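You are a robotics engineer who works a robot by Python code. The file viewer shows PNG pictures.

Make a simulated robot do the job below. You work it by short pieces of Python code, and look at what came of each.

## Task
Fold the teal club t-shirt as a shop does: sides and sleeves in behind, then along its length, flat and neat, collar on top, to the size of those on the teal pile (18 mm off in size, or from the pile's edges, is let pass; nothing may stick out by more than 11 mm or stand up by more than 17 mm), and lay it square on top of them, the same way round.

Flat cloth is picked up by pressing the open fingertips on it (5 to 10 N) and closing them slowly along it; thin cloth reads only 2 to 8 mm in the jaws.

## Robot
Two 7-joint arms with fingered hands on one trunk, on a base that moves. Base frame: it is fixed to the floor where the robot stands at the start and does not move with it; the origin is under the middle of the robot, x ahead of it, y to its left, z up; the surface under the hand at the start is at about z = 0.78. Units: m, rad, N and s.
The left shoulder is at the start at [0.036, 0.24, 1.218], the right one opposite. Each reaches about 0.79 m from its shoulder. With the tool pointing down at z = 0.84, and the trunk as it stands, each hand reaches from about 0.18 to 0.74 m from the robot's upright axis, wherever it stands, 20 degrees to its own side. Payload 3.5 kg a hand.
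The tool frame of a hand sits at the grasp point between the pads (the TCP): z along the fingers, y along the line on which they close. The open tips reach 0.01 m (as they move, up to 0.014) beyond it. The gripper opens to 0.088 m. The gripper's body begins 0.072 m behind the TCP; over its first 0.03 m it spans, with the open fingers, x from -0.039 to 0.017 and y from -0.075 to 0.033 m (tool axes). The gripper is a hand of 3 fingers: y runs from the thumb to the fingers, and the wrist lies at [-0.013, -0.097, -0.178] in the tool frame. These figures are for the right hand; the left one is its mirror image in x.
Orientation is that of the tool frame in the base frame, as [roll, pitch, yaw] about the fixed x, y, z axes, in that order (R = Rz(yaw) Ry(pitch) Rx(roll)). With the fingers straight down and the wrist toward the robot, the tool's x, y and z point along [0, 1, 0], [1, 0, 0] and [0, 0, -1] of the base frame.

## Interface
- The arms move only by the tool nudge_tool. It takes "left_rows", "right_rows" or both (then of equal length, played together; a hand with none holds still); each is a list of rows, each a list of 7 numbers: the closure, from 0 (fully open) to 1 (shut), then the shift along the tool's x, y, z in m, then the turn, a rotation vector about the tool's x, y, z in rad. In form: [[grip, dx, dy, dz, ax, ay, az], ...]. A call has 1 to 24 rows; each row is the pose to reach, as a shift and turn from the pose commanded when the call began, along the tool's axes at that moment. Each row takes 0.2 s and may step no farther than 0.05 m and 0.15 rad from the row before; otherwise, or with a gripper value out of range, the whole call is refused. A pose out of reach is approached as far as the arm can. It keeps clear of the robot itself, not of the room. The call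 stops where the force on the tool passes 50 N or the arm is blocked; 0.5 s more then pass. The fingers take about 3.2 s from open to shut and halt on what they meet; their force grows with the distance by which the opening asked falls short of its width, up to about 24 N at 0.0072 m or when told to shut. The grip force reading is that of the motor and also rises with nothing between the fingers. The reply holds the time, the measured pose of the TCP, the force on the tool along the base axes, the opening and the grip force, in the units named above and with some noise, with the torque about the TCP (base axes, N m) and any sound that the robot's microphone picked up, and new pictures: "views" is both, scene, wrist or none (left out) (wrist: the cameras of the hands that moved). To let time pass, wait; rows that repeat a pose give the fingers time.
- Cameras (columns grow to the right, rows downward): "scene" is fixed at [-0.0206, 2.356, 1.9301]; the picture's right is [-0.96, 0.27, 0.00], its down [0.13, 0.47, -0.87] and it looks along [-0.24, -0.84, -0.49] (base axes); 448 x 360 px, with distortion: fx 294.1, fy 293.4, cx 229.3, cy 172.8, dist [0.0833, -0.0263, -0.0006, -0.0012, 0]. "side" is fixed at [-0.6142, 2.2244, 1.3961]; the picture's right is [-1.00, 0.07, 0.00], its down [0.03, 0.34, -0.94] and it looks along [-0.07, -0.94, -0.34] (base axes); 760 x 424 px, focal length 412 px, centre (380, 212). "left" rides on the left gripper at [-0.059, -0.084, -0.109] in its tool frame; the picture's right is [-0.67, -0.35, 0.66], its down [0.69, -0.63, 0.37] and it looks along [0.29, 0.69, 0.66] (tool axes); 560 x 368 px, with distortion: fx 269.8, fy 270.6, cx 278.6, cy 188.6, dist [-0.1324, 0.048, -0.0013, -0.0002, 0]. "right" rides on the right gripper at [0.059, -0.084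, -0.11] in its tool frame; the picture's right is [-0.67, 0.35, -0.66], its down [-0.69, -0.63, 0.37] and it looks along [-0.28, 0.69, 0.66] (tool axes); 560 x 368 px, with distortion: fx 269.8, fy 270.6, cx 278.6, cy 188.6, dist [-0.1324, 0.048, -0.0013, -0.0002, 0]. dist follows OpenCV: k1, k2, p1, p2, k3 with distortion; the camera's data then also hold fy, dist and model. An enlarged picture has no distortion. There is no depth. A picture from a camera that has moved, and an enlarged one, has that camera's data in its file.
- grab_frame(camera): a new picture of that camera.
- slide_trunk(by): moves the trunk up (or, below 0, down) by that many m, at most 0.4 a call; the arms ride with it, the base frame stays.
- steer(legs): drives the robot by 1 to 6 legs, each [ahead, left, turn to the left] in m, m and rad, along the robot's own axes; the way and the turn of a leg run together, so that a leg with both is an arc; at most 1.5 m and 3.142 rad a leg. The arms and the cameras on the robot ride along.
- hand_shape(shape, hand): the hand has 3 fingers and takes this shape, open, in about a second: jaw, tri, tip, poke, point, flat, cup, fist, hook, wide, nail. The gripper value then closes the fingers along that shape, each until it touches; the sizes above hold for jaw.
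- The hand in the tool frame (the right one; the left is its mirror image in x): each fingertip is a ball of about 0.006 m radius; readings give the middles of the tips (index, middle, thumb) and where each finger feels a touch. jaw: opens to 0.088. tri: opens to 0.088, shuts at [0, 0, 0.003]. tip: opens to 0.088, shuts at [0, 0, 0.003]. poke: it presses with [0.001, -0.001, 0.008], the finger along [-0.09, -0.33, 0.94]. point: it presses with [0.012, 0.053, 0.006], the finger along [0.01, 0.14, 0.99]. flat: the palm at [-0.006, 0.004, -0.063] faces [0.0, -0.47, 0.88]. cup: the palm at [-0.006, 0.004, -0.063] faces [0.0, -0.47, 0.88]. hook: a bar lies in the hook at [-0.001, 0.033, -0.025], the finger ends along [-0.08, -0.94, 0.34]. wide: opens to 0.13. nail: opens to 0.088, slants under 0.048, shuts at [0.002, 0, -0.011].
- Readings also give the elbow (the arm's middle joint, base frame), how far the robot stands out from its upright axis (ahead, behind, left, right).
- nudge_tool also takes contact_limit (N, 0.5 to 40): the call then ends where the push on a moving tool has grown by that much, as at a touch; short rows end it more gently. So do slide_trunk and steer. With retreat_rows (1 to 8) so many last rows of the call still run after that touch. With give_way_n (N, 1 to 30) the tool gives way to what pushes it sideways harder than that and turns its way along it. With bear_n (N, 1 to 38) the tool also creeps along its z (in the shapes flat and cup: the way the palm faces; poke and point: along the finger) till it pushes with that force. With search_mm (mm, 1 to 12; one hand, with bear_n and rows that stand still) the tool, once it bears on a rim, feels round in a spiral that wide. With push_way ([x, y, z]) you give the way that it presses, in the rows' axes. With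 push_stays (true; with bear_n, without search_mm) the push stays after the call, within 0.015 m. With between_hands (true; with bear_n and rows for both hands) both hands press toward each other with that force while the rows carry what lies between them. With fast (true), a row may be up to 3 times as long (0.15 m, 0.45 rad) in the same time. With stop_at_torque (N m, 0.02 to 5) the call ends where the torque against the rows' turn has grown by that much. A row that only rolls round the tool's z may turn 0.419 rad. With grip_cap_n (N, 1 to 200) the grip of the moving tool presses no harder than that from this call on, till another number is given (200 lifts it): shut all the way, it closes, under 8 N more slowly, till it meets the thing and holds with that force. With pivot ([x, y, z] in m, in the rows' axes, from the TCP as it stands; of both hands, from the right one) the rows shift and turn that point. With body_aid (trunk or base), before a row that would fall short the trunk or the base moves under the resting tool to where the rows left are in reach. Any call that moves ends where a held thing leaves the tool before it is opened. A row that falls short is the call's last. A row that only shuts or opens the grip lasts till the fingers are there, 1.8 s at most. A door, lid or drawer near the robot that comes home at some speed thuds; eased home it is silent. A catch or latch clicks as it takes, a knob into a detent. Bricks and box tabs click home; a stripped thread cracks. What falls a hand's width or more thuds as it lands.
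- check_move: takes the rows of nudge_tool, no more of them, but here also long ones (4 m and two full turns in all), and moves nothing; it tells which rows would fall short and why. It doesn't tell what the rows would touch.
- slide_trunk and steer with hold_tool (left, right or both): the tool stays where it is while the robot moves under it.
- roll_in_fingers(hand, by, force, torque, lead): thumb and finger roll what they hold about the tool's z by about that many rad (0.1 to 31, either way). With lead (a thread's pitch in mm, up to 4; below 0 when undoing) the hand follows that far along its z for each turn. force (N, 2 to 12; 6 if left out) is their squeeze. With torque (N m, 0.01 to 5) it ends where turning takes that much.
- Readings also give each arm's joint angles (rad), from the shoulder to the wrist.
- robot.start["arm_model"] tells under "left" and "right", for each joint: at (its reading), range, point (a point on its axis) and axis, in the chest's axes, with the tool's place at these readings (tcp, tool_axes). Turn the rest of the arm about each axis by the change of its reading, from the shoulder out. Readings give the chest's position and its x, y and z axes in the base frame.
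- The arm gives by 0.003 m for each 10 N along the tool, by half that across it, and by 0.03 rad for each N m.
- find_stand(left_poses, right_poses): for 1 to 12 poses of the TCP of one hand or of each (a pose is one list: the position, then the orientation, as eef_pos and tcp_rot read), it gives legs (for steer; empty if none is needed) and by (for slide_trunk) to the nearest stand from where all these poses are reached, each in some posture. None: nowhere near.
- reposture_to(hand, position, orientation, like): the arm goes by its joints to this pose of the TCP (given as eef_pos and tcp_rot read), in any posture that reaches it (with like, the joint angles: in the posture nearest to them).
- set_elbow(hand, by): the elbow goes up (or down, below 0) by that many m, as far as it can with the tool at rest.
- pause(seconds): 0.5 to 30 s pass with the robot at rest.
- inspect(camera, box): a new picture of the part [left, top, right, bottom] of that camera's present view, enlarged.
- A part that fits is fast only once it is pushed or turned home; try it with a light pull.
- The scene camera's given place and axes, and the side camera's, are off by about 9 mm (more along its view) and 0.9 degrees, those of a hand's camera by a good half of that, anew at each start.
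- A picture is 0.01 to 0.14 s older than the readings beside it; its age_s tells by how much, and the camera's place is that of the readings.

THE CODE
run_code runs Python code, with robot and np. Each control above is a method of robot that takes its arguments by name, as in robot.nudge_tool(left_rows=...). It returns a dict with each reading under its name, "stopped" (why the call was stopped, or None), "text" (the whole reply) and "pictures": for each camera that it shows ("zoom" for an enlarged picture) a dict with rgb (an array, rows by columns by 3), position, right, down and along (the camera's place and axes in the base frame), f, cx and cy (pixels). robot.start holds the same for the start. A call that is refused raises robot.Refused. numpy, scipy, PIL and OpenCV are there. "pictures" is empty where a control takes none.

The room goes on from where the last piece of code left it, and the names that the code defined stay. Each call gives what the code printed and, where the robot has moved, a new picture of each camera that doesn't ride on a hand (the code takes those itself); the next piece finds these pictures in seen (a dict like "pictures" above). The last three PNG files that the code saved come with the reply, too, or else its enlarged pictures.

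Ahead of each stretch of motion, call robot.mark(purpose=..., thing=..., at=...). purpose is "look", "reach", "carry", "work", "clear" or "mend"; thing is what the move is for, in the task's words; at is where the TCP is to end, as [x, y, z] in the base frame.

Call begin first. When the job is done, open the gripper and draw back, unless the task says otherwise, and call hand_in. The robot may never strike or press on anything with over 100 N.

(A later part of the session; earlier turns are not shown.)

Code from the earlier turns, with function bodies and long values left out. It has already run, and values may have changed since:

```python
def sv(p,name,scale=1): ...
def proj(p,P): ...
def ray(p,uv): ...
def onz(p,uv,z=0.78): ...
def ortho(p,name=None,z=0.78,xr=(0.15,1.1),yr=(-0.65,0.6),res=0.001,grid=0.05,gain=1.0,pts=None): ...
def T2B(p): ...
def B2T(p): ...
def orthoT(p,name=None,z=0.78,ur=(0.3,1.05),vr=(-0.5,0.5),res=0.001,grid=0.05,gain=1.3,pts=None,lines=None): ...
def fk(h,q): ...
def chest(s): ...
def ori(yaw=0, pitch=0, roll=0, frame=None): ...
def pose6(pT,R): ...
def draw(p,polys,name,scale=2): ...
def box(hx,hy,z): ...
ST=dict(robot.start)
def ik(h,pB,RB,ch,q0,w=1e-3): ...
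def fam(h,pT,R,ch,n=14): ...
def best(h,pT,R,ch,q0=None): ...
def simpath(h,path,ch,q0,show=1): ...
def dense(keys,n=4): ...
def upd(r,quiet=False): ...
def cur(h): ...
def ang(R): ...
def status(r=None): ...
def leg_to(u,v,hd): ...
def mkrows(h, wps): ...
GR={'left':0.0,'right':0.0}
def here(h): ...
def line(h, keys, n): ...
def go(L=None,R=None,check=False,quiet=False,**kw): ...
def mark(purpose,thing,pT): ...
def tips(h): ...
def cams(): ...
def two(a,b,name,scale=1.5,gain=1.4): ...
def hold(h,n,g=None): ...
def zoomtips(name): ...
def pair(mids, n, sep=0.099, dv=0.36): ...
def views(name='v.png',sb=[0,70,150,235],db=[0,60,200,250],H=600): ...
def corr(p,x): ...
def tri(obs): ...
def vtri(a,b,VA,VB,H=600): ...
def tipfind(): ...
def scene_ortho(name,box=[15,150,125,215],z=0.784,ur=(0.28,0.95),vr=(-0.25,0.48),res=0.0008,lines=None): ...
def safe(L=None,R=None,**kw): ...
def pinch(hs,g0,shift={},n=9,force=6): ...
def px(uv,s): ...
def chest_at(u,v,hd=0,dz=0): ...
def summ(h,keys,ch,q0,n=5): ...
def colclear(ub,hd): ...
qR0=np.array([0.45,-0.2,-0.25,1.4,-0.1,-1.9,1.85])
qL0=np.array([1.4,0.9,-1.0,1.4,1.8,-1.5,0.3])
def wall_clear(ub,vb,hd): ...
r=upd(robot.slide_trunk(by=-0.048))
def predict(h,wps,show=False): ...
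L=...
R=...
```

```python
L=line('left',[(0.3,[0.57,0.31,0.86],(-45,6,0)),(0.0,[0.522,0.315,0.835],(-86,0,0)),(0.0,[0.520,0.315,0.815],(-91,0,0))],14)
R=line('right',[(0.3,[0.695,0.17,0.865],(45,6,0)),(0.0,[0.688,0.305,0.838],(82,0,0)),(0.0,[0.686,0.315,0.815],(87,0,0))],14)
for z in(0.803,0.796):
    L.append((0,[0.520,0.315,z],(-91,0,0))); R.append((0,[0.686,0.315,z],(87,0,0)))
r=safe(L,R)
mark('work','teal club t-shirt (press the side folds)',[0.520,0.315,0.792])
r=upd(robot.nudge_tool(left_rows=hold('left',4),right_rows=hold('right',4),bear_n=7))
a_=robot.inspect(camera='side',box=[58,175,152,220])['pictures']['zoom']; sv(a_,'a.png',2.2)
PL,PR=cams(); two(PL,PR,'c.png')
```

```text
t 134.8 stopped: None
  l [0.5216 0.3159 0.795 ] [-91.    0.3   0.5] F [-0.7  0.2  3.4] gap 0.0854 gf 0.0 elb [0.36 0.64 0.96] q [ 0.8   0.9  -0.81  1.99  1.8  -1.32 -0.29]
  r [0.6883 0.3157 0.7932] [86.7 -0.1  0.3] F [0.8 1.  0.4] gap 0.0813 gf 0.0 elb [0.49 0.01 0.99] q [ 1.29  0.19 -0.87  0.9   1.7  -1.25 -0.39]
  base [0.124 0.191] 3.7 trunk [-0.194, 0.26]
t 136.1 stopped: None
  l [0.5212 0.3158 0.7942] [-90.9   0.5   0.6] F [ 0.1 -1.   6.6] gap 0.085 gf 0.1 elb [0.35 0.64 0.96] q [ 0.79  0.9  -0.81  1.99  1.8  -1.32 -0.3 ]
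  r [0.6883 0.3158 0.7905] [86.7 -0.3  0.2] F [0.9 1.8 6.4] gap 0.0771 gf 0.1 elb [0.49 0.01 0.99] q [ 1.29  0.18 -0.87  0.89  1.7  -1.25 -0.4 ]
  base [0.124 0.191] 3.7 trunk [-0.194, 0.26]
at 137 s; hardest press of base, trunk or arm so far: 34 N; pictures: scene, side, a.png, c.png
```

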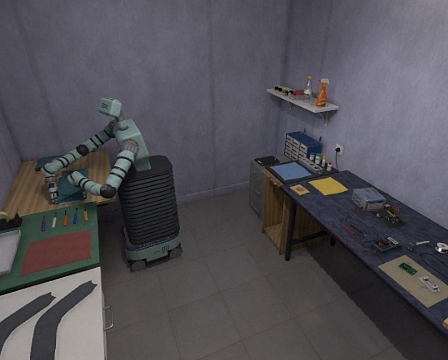

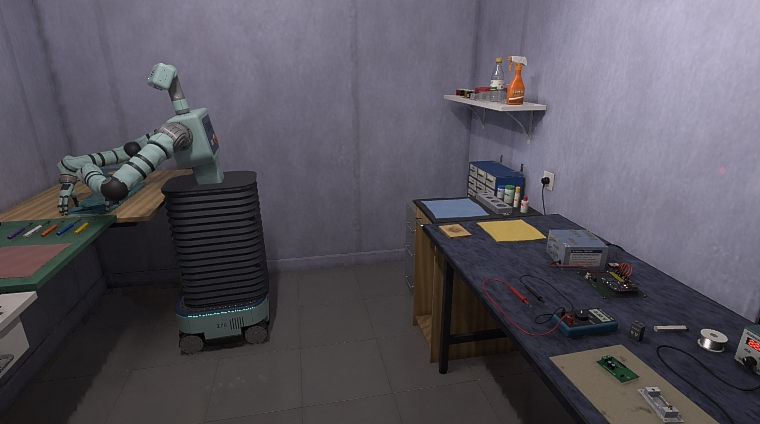

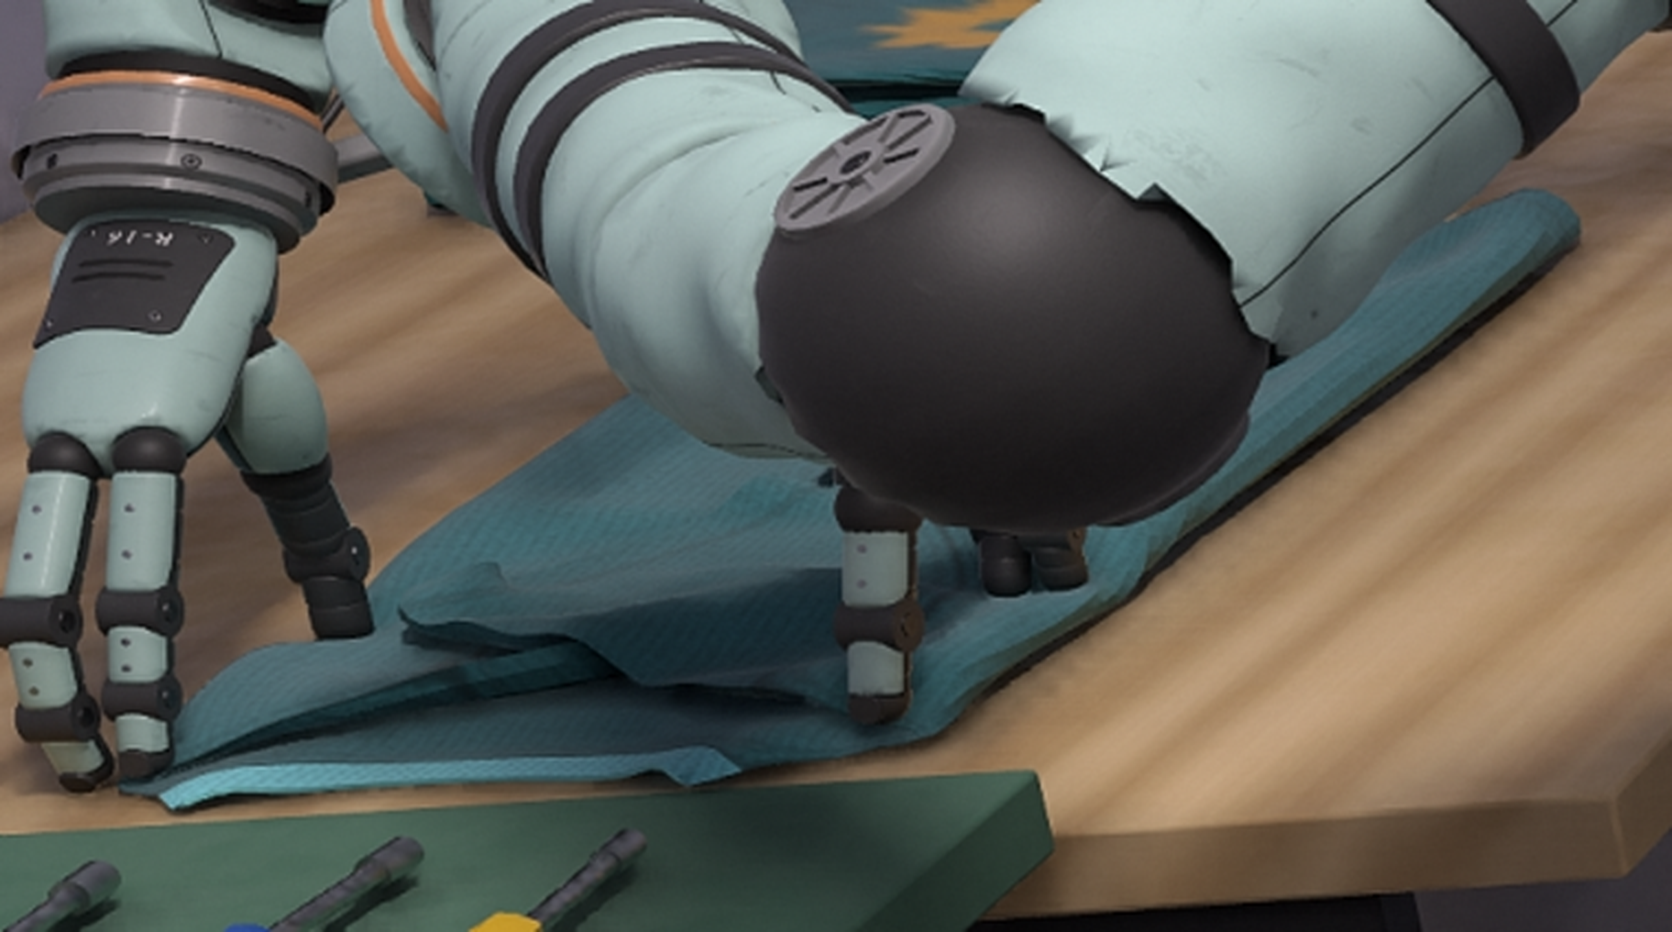

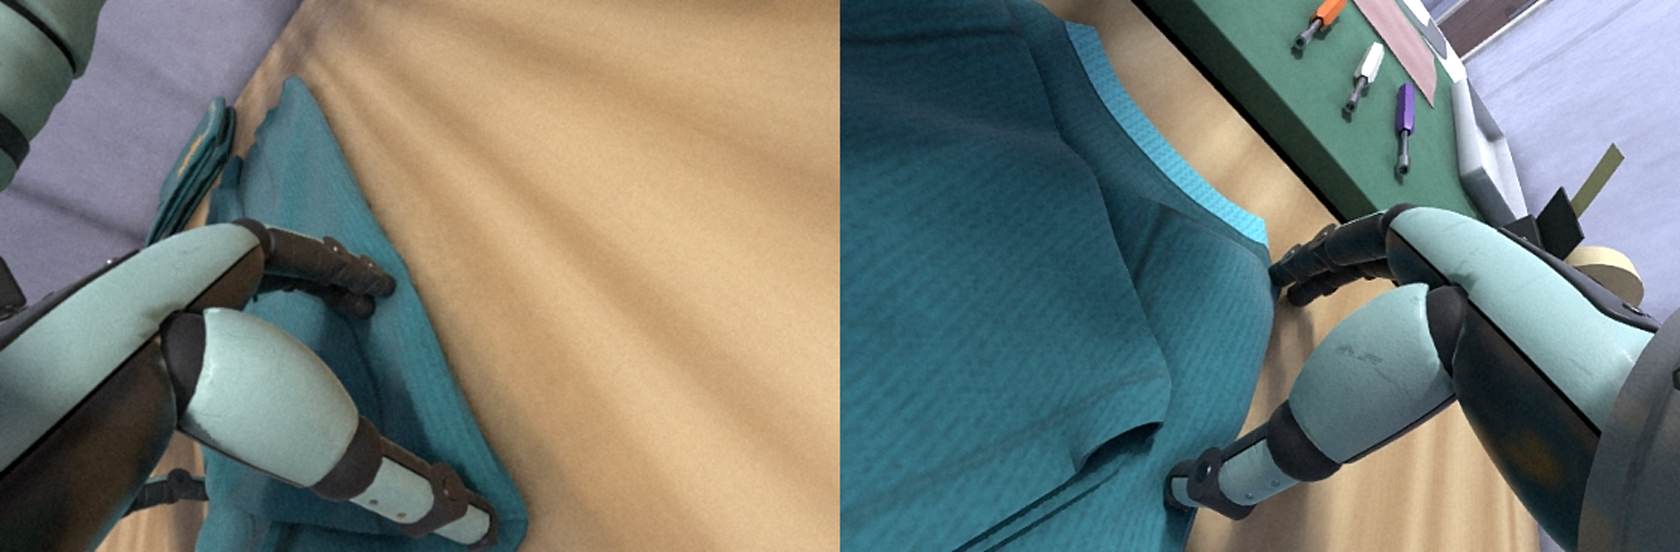

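```python
def hop(h,to,a,g,zt=0.83,n=9,z1=0.797):
    p0,a0=here(h); to=np.array(to,float); w=[]
    for t in np.linspace(0,1,n+1)[1:]:
        s_=np.clip((t-0.12)/0.70,0,1); s_=3*s_**2-2*s_**3
        z=p0[2]+(z1-p0[2])*t+(zt-(p0[2]+z1)/2)*np.sin(np.pi*t)**0.8 if t<1 else z1
        w.append((GR[h]+(g-GR[h])*s_,[p0[0]+(to[0]-p0[0])*s_,p0[1]+(to[1]-p0[1])*s_,z],a0+(np.array(a)-a0)*s_))
    return w
mark('work','teal club t-shirt (press the side folds)',[0.517,0.155,0.792])
L=hop('left',[0.516,0.155],(-91,0,0),0.1,zt=0.835,n=10); R=hop('right',[0.681,0.155],(89,0,0),0.1,zt=0.835,n=10)
predict('left',L); predict('right',R)
r=safe(L,R)
r=upd(robot.nudge_tool(left_rows=hold('left',3),right_rows=hold('right',3),bear_n=7))
a_=robot.inspect(camera='side',box=[58,175,152,220])['pictures']['zoom']; sv(a_,'a.png',2.2)
PL,PR=cams(); two(PL,PR,'c.png')
```

```text
pred left err 0.0 elbow zmin 0.94 v 0.52 0.64 end [0.43 0.52 0.94] [ 1.01  0.48 -1.01  1.81  1.55 -1.34  0.04]
  pred right err 0.0 elbow zmin 0.97 v -0.13 0.01 end [ 0.47 -0.13  0.97] [ 1.06  0.59 -0.78  1.31  1.87 -1.4  -0.44]
t 140.5 stopped: None
  l [0.516  0.154  0.7944] [-91.   -0.3  -0.3] F [-0.3 -0.9  3.8] gap 0.0779 gf 0.0 elb [0.43 0.52 0.94] q [ 1.02  0.47 -1.02  1.82  1.54 -1.34  0.06]
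  r [0.6812 0.1546 0.7935] [89.1  0.3 -0.4] F [ 1.2 -0.4  2.3] gap 0.0789 gf 0.0 elb [ 0.47 -0.13  0.97] q [ 1.04  0.6  -0.77  1.34  1.85 -1.39 -0.44]
  base [0.124 0.191] 3.7 trunk [-0.194, 0.26]
t 141.6 stopped: None
  l [0.5158 0.1537 0.7936] [-90.9  -0.1  -0.2] F [ 2.2 -0.2  6.3] gap 0.0778 gf 0.0 elb [0.43 0.52 0.94] q [ 1.02  0.47 -1.02  1.82  1.54 -1.33  0.05]
  r [0.6812 0.1549 0.7923] [89.1  0.4 -0.4] F [ 0.9 -1.2  6.5] gap 0.079 gf 0.2 elb [ 0.47 -0.13  0.97] q [ 1.04  0.6  -0.77  1.33  1.85 -1.39 -0.45]
  base [0.124 0.191] 3.7 trunk [-0.194, 0.26]
at 142 s; hardest press of base, trunk or arm so far: 34 N; pictures: scene, side, a.png, c.png
```

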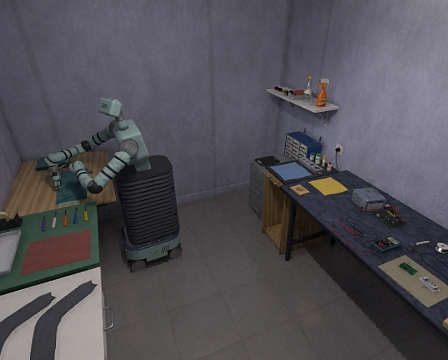

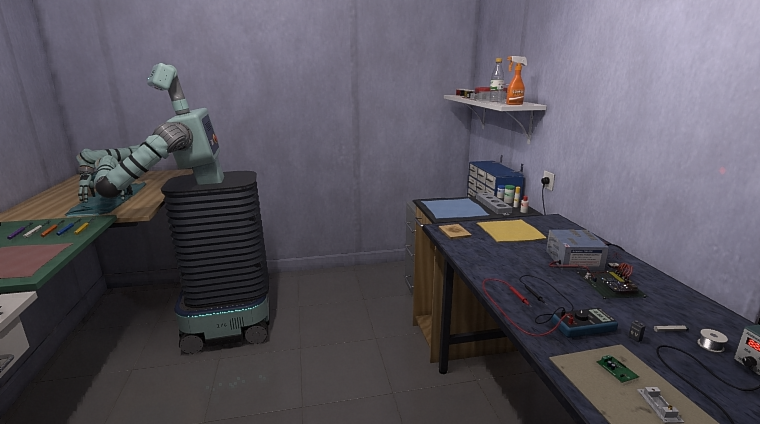

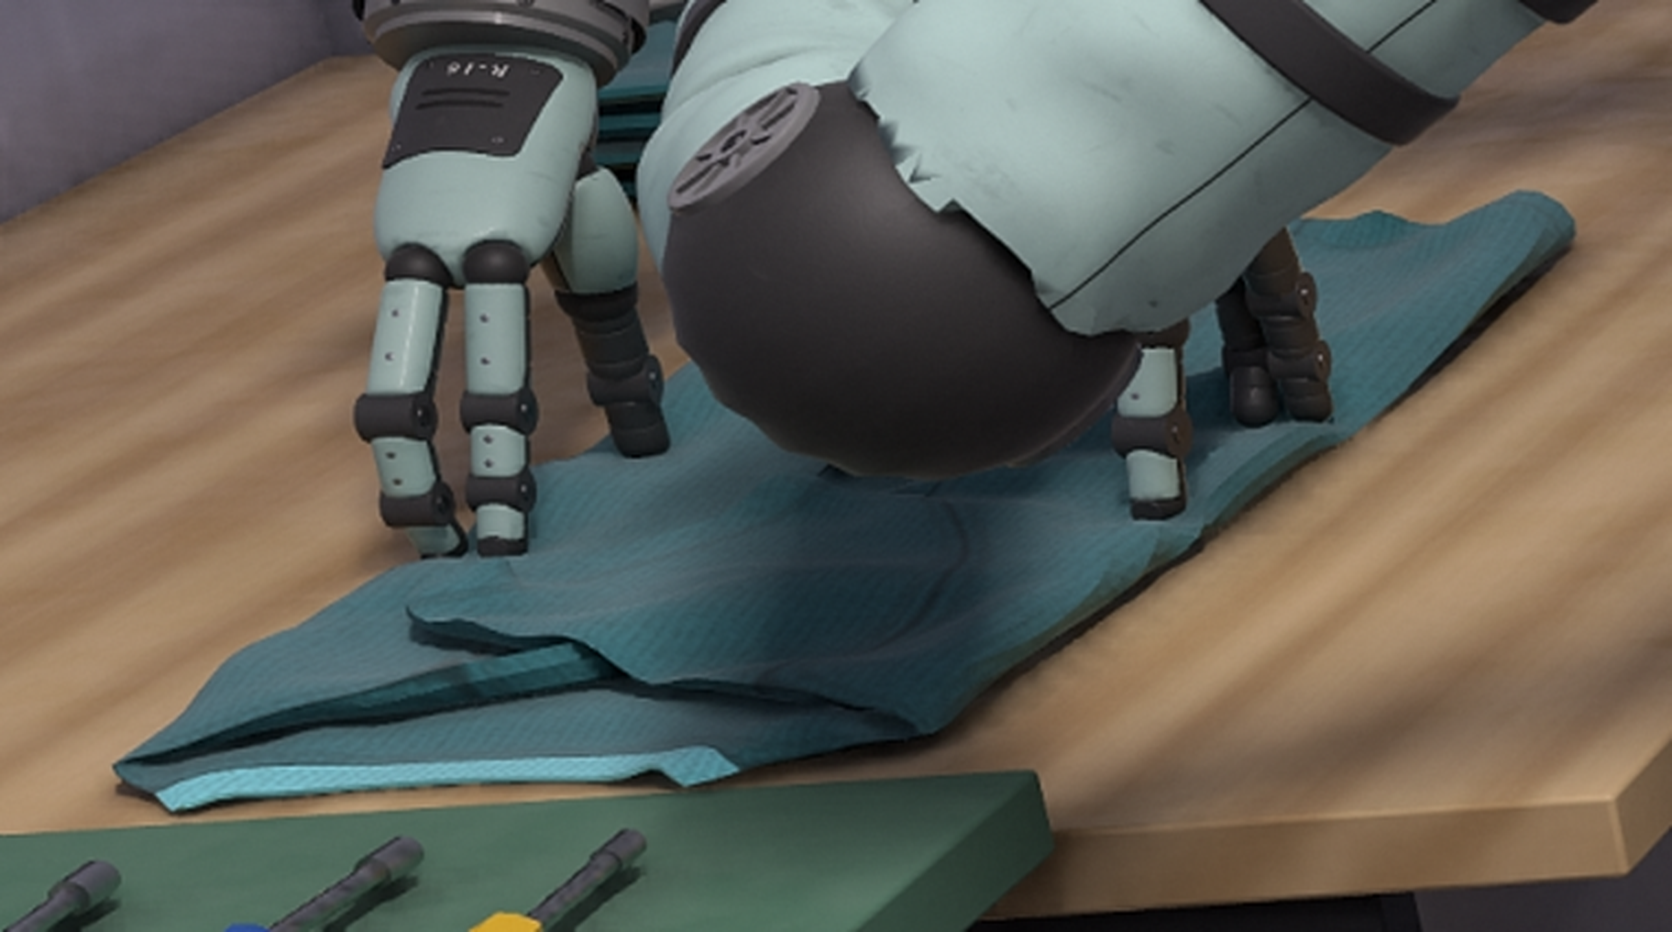

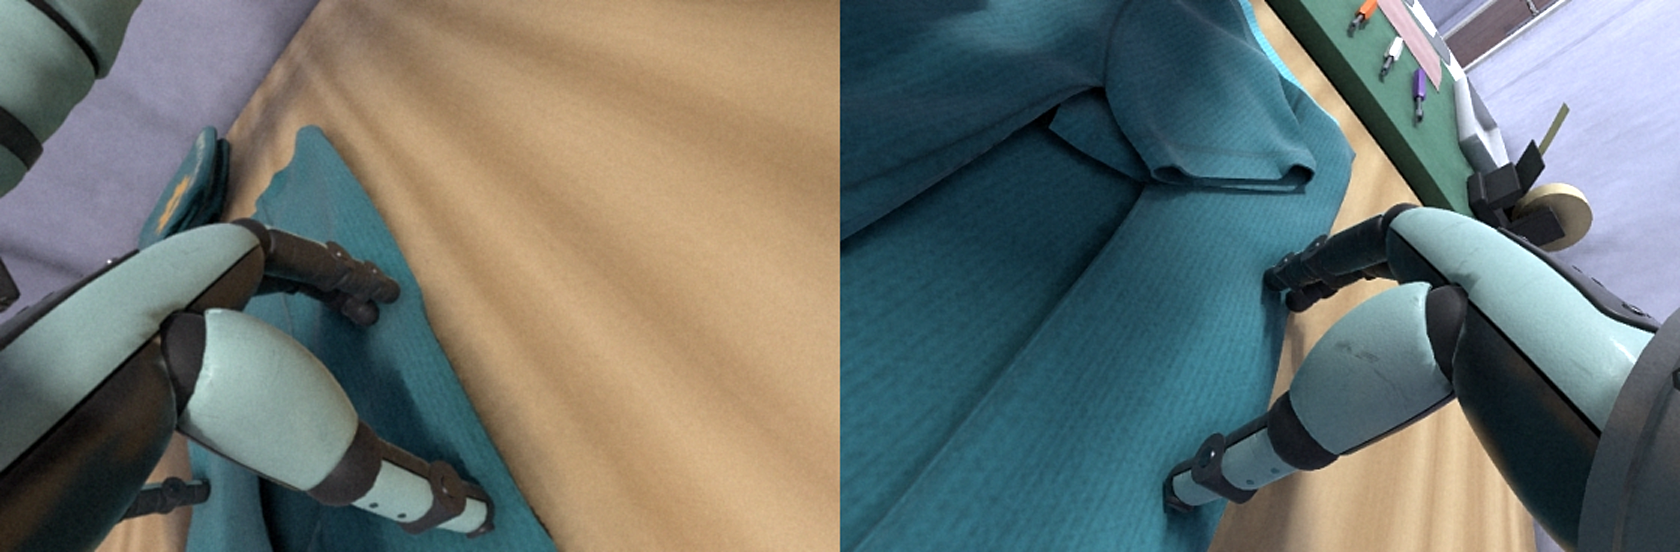

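```python
mark('work','teal club t-shirt (press the side folds)',[0.513,-0.005,0.792])
L=hop('left',[0.513,-0.005],(-91,0,0),0.1,zt=0.835,n=10); R=hop('right',[0.676,-0.005],(85,0,0),0.1,zt=0.835,n=10)
predict('left',L); predict('right',R)
r=safe(L,R,quiet=True)
r=upd(robot.nudge_tool(left_rows=hold('left',3),right_rows=hold('right',3),bear_n=7))
mark('reach','teal club t-shirt (hem corners)',[0.530,-0.065,0.793])
L=line('left',[(0.15,[0.514,-0.008,0.815],(-91,0,0)),(0.4,[0.524,-0.04,0.835],(-91,0,0)),(0.55,[0.529,-0.062,0.828],(-92,0,0))],6)
R=line('right',[(0.15,[0.675,-0.008,0.815],(85,0,0)),(0.4,[0.664,-0.045,0.835],(86,0,0)),(0.55,[0.658,-0.068,0.828],(86,0,0))],6)
r=safe(L,R)
PL,PR=cams(); two(PL,PR,'c.png')
orthoT(PL,'a.png',z=0.788,ur=(0.44,0.74),vr=(-0.16,0.10),res=0.0004,grid=0.02,gain=1.6,pts=np.r_[tips('left'),tips('right')])
orthoT(PR,'b.png',z=0.788,ur=(0.44,0.74),vr=(-0.16,0.10),res=0.0004,grid=0.02,gain=1.5,pts=np.r_[tips('left'),tips('right')])
```

```text
pred left err 0.0 elbow zmin 0.95 v 0.37 0.52 end [0.44 0.37 0.96] [ 1.21  0.01 -1.09  1.34  1.42 -1.25  0.08]
  pred right err 0.0 elbow zmin 0.97 v -0.23 -0.13 end [ 0.42 -0.23  0.98] [ 0.86  0.9  -0.61  1.41  2.05 -1.47 -0.61]
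t 145.3 stopped: None
  l [ 0.5126 -0.0054  0.7934] [-91.   -0.1   0. ] F [0.2 0.2 7. ] gap 0.0782 gf 0.2 elb [0.44 0.37 0.96] q [ 1.2   0.   -1.1   1.35  1.41 -1.25  0.09]
  r [ 0.6766 -0.0046  0.7933] [85.3  0.   0. ] F [1.9 1.8 4.6] gap 0.0728 gf 1.3 elb [ 0.42 -0.22  0.98] q [ 0.85  0.9  -0.61  1.42  2.06 -1.47 -0.62]
  base [0.124 0.191] 3.7 trunk [-0.194, 0.26]
t 147.1 stopped: None
  l [ 0.5293 -0.0614  0.8252] [-92.2  -0.4  -0.3] F [-0.1 -1.7  0.2] gap 0.0387 gf 0.0 elb [0.46 0.31 1.02] q [ 1.49 -0.12 -1.21  1.04  1.66 -1.09 -0.02]
  r [ 0.6581 -0.068   0.8267] [85.6 -0.   0. ] F [1.4 0.6 0.7] gap 0.0384 gf 0.1 elb [ 0.39 -0.27  1.01] q [ 0.78  1.08 -0.53  1.49  2.22 -1.54 -0.66]
  base [0.124 0.191] 3.7 trunk [-0.194, 0.26]
at 147 s; hardest press of base, trunk or arm so far: 34 N; pictures: scene, side, c.png, a.png, b.png
```

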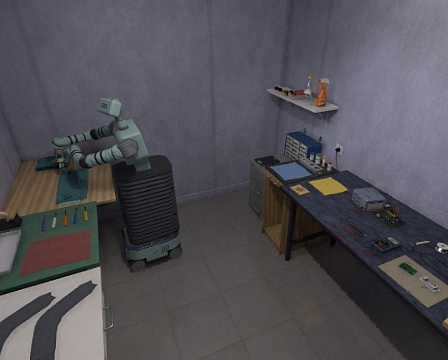

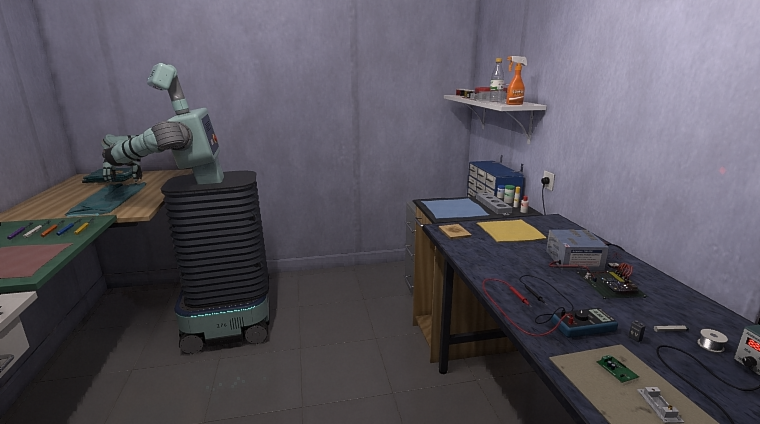

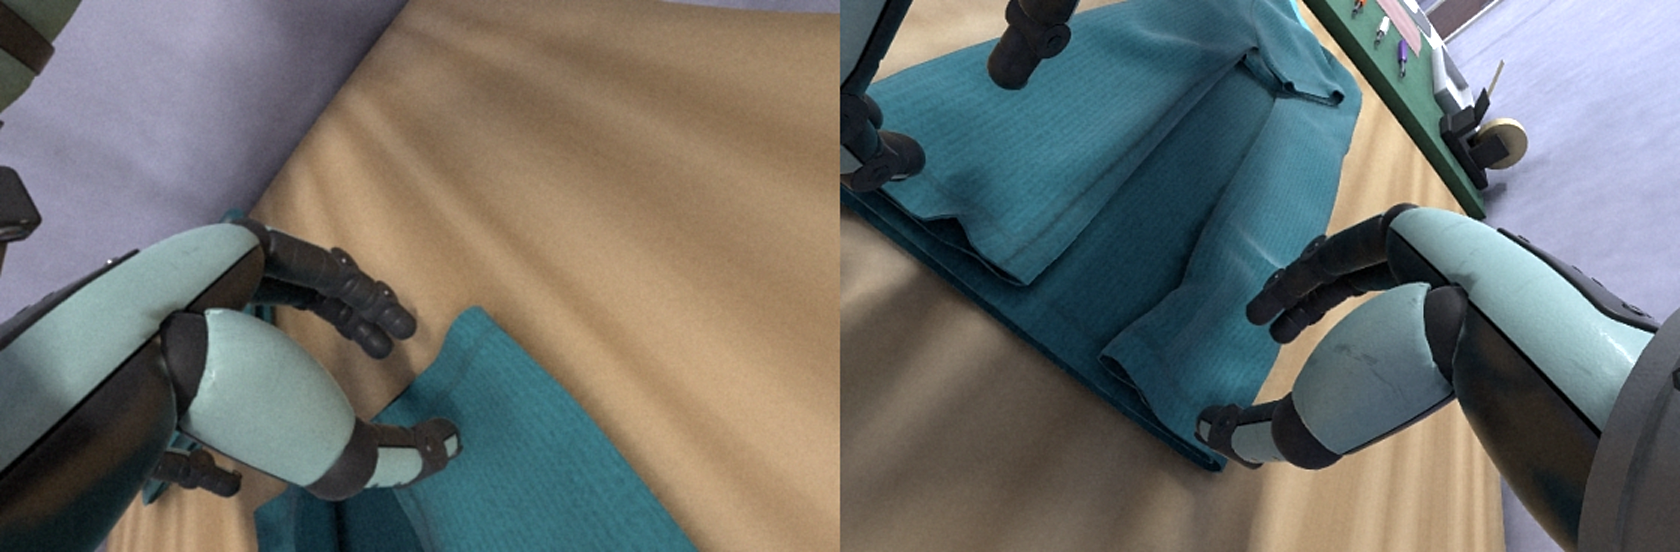

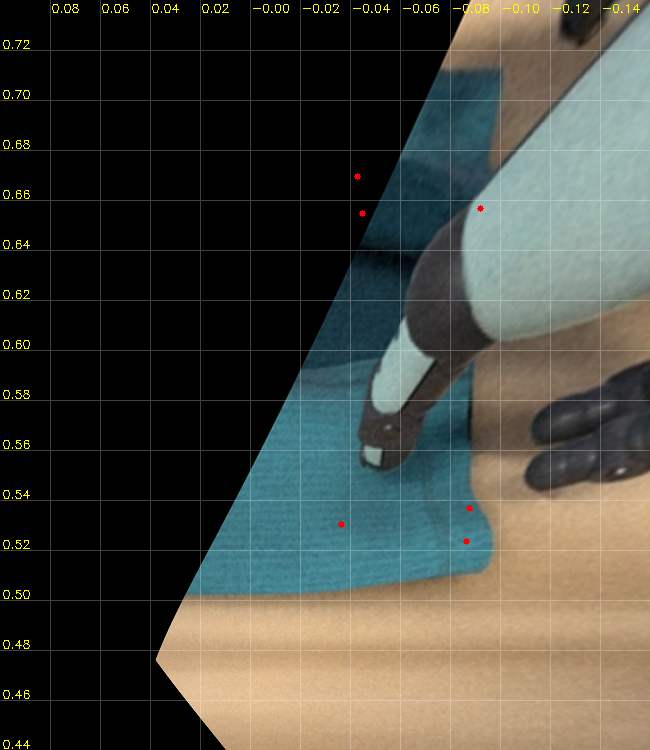

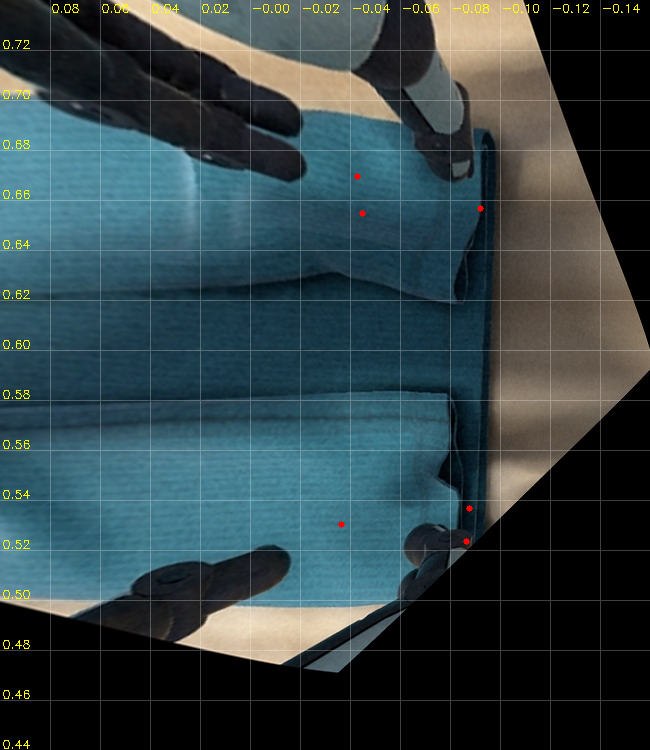

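```python
L=line('left',[(0.57,[0.529,-0.060,0.798],(-92,0,0))],3)
R=line('right',[(0.57,[0.658,-0.0635,0.798],(87,0,0))],3)
r=safe(L,R,quiet=True)
r=pinch(['left','right'],{'left':0.57,'right':0.57},{'left':(0,0.013,0),'right':(0,0.013,0)},force=7.5)
print(tips('left').round(4),tips('right').round(4))
zoomtips('a.png')
PL,PR=cams(); two(PL,PR,'c.png')
SP=scene_ortho('b.png',box=[35,160,115,210],z=0.787,ur=(0.40,0.78),vr=(-0.15,0.46),res=0.0006)
```

```text
t 151.5 stopped: None
  l [ 0.5282 -0.0483  0.7916] [-92.2   0.2   0.3] F [ 4.3 -4.5  9.4] gap 0.0091 gf 24.0 elb [0.46 0.32 1.02] q [ 1.48 -0.08 -1.33  1.06  1.66 -0.95 -0.07]
  r [ 0.6569 -0.0504  0.7922] [87.4 -0.   0.2] F [-1.6 -1.4  7.6] gap 0.0096 gf 23.7 elb [ 0.4  -0.25  0.98] q [ 0.77  1.   -0.56  1.45  2.15 -1.52 -0.71]
  base [0.124 0.191] 3.7 trunk [-0.194, 0.26]
[[ 0.52   -0.057   0.7885]
 [ 0.5359 -0.0573  0.7885]
 [ 0.5252 -0.0441  0.7914]] [[ 0.6516 -0.0407  0.7908]
 [ 0.6667 -0.0414  0.7906]
 [ 0.6546 -0.0549  0.7922]]
at 152 s; hardest press of base, trunk or arm so far: 34 N; pictures: scene, side, a.png, c.png, b.png
```

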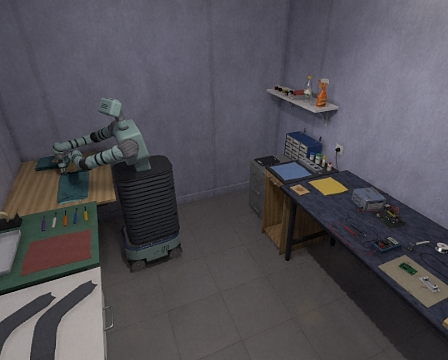

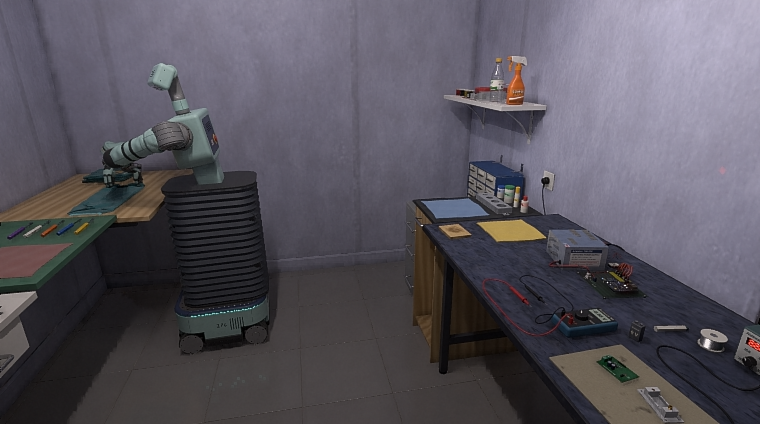

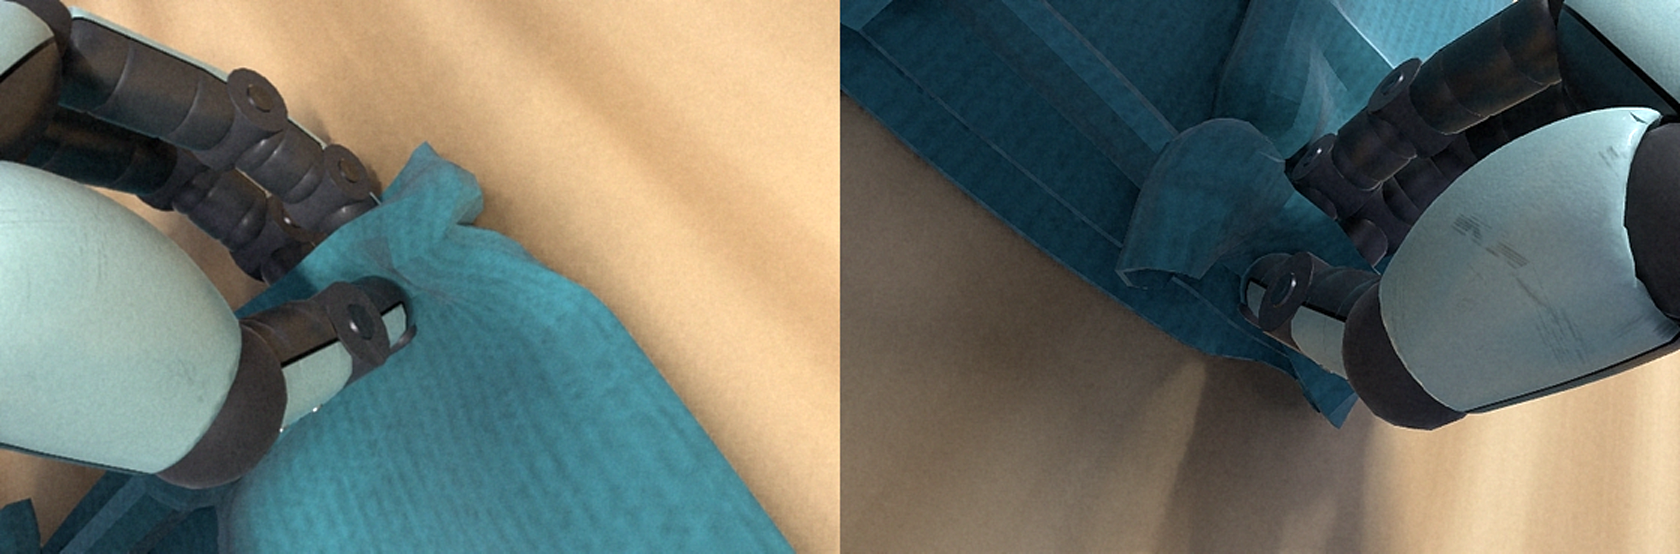

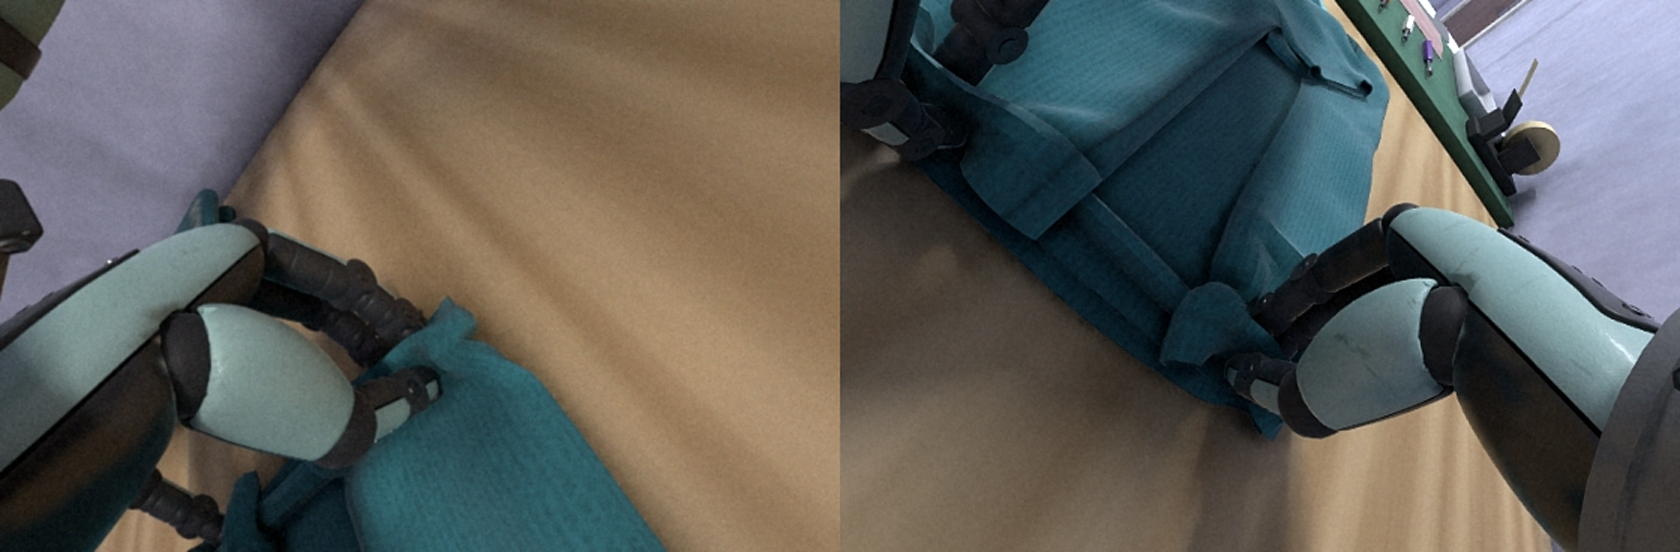

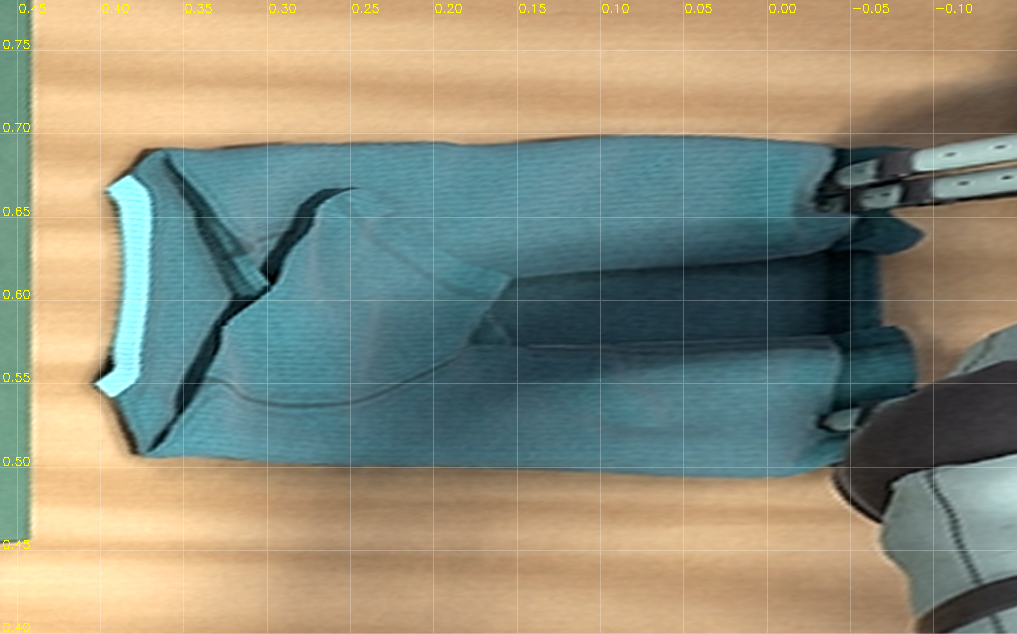

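```python
mark('work','teal club t-shirt (fold it along its length)',[0.532,0.331,0.815])
pl0=here('left')[0]; pr0=here('right')[0]
def arcpt(p0,p1,t,H):
    th=np.pi*t; s_=0.3*t+0.7*(1-np.cos(th))/2
    return [p0[0]+(p1[0]-p0[0])*t,p0[1]+(p1[1]-p0[1])*s_,p0[2]+(p1[2]-p0[2])*t+H*np.sin(th)]
ts=0.75*np.array([0.5*t+0.5*(3*t*t-2*t**3) for t in np.linspace(0,1,17)[1:]])
L=[(1,arcpt(pl0,[0.532,0.331,0.815],t,0.152),(-92+2*t,0,0)) for t in ts]
R=[(1,arcpt(pr0,[0.661,0.327,0.815],t,0.152),(87+1*t,0,0)) for t in ts]
predict('left',L); predict('right',R)
r=safe(L,R)
PL,PR=cams(); two(PL,PR,'c.png')
VA2,VB2=views('a.png',sb=[35,160,115,210],db=[40,160,165,225])
SP=scene_ortho('b.png',box=[35,160,115,210],z=0.787,ur=(0.40,0.78),vr=(-0.15,0.46),res=0.0006)
```

```text
pred left err 0.0 elbow zmin 1.02 v 0.32 0.62 end [0.43 0.62 1.09] [ 1.34  1.   -1.1   2.05  2.02 -1.16 -0.08]
  pred right err 0.0 elbow zmin 0.99 v -0.26 -0.07 end [ 0.51 -0.07  1.04] [ 1.36  0.49 -0.87  1.38  1.89 -1.46 -0.04]
t 156.4 stopped: None
  l [0.5306 0.2658 0.9141] [-90.5  -0.2   0.1] F [-0.7 -2.2 -2.2] gap 0.0086 gf 23.9 elb [0.43 0.63 1.1 ] q [ 1.38  1.02 -1.14  2.07  2.   -1.13 -0.07]
  r [0.6607 0.2605 0.9137] [87.5 -0.1  0. ] F [-0.3  0.9  0.8] gap 0.0082 gf 24.2 elb [ 0.51 -0.08  1.04] q [ 1.36  0.51 -0.88  1.41  1.89 -1.44 -0.03]
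  base [0.124 0.191] 3.7 trunk [-0.194, 0.26]
at 156 s; hardest press of base, trunk or arm so far: 34 N; pictures: scene, side, c.png, a.png, b.png
```

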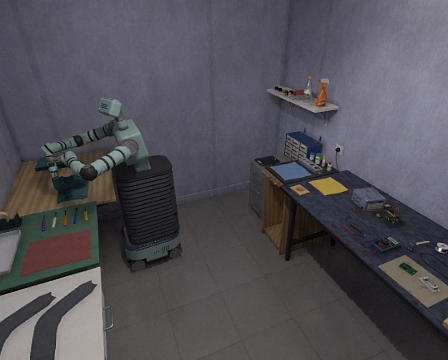

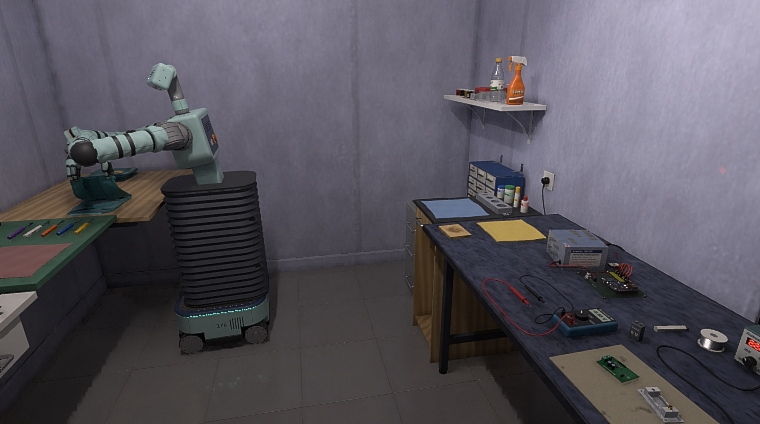

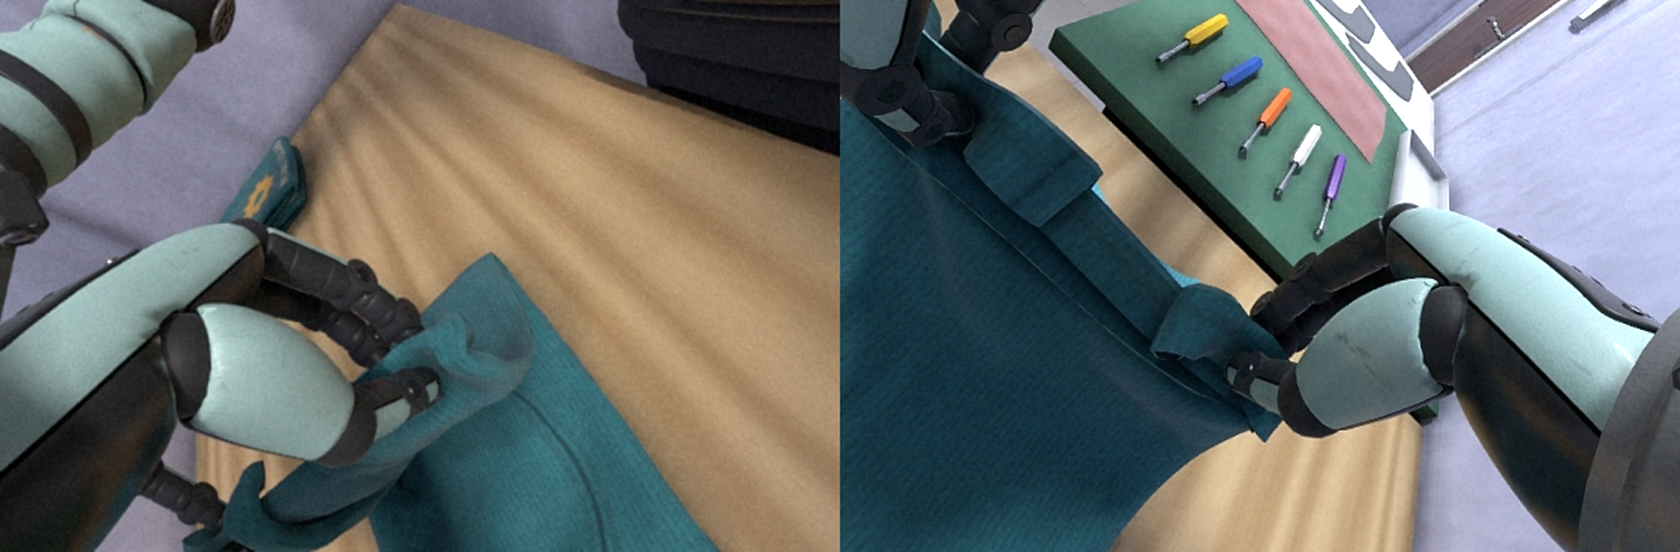

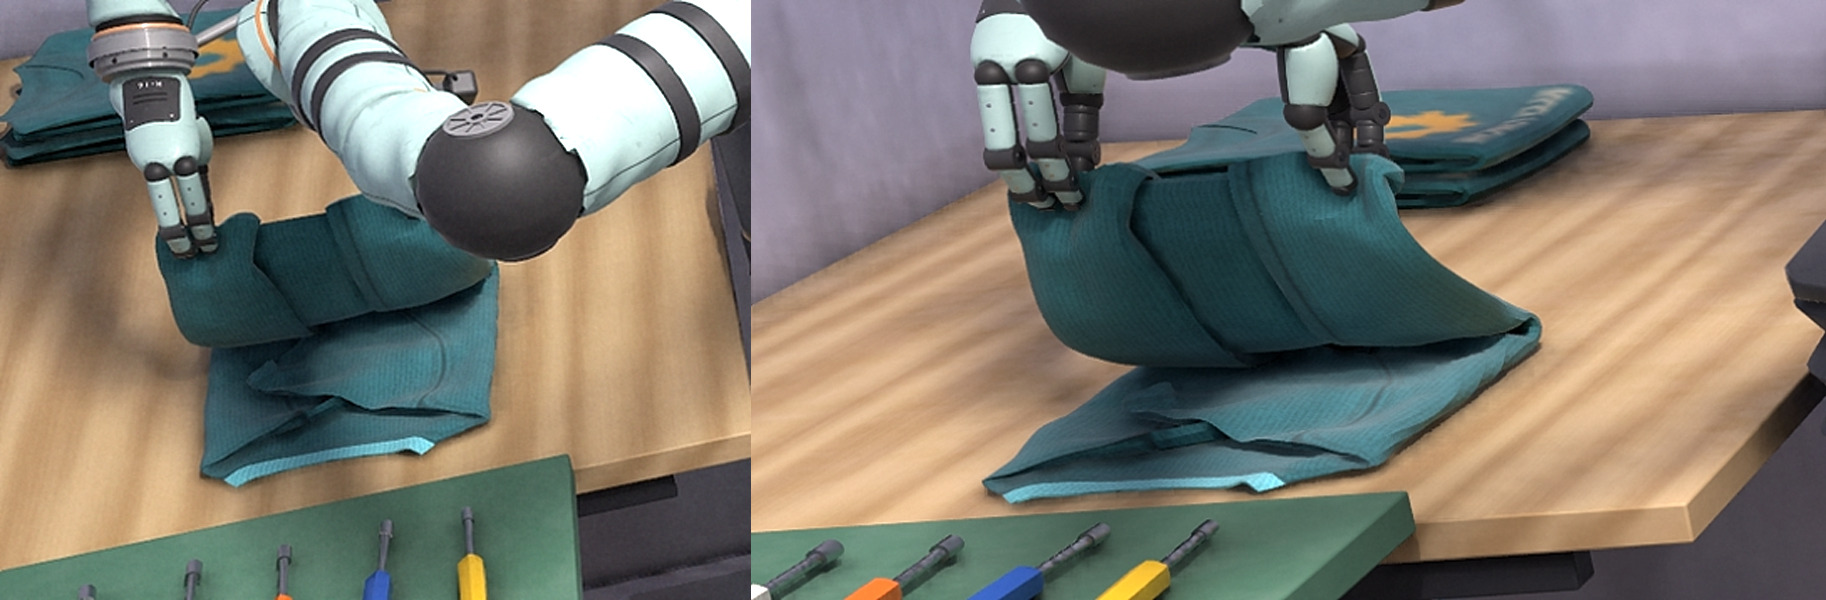

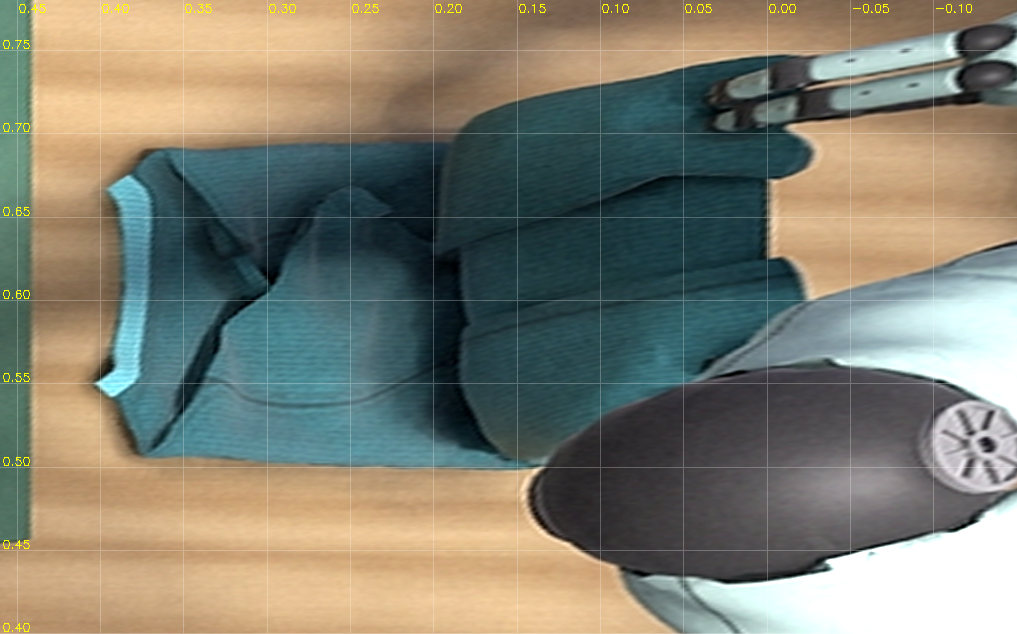

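```python
print('fold corner now',B2T(onz(PL,(492/1.5,255/1.5),0.795)).round(3), vtri((497,263),(1541,325),VA2,VB2).round(3))
ts=np.linspace(0.75,1,7)[1:]
L=[(1,arcpt(pl0,[0.532,0.331,0.817],t,0.145),(-92+2*t,0,0)) for t in ts]
R=[(1,arcpt(pr0,[0.661,0.327,0.817],t,0.145),(87+1*t,0,0)) for t in ts]
r=safe(L,R)
PL,PR=cams(); two(PL,PR,'c.png')
VA2,VB2=views('a.png',sb=[45,165,110,208],db=[50,170,150,222])
SP=scene_ortho('b.png',box=[35,160,115,210],z=0.787,ur=(0.40,0.78),vr=(-0.15,0.46),res=0.0006)
```

```text
fold corner now [0.506 0.145 0.795] [0.498 0.145 0.79 ]
t 158.7 stopped: None
  l [0.532  0.3301 0.8169] [-89.9  -0.    0. ] F [ 1.1 -1.1  0.2] gap 0.0086 gf 24.2 elb [0.38 0.66 1.05] q [ 1.1   1.09 -1.14  2.    1.92 -1.02 -0.38]
  r [0.6611 0.3264 0.8168] [88.1 -0.1 -0.1] F [0.9 0.1 0.3] gap 0.0082 gf 24.4 elb [ 0.5 -0.   1. ] q [ 1.3   0.25 -0.93  1.1   1.7  -1.26 -0.23]
  base [0.124 0.191] 3.7 trunk [-0.194, 0.26]
at 159 s; hardest press of base, trunk or arm so far: 34 N; pictures: scene, side, c.png, a.png, b.png
```

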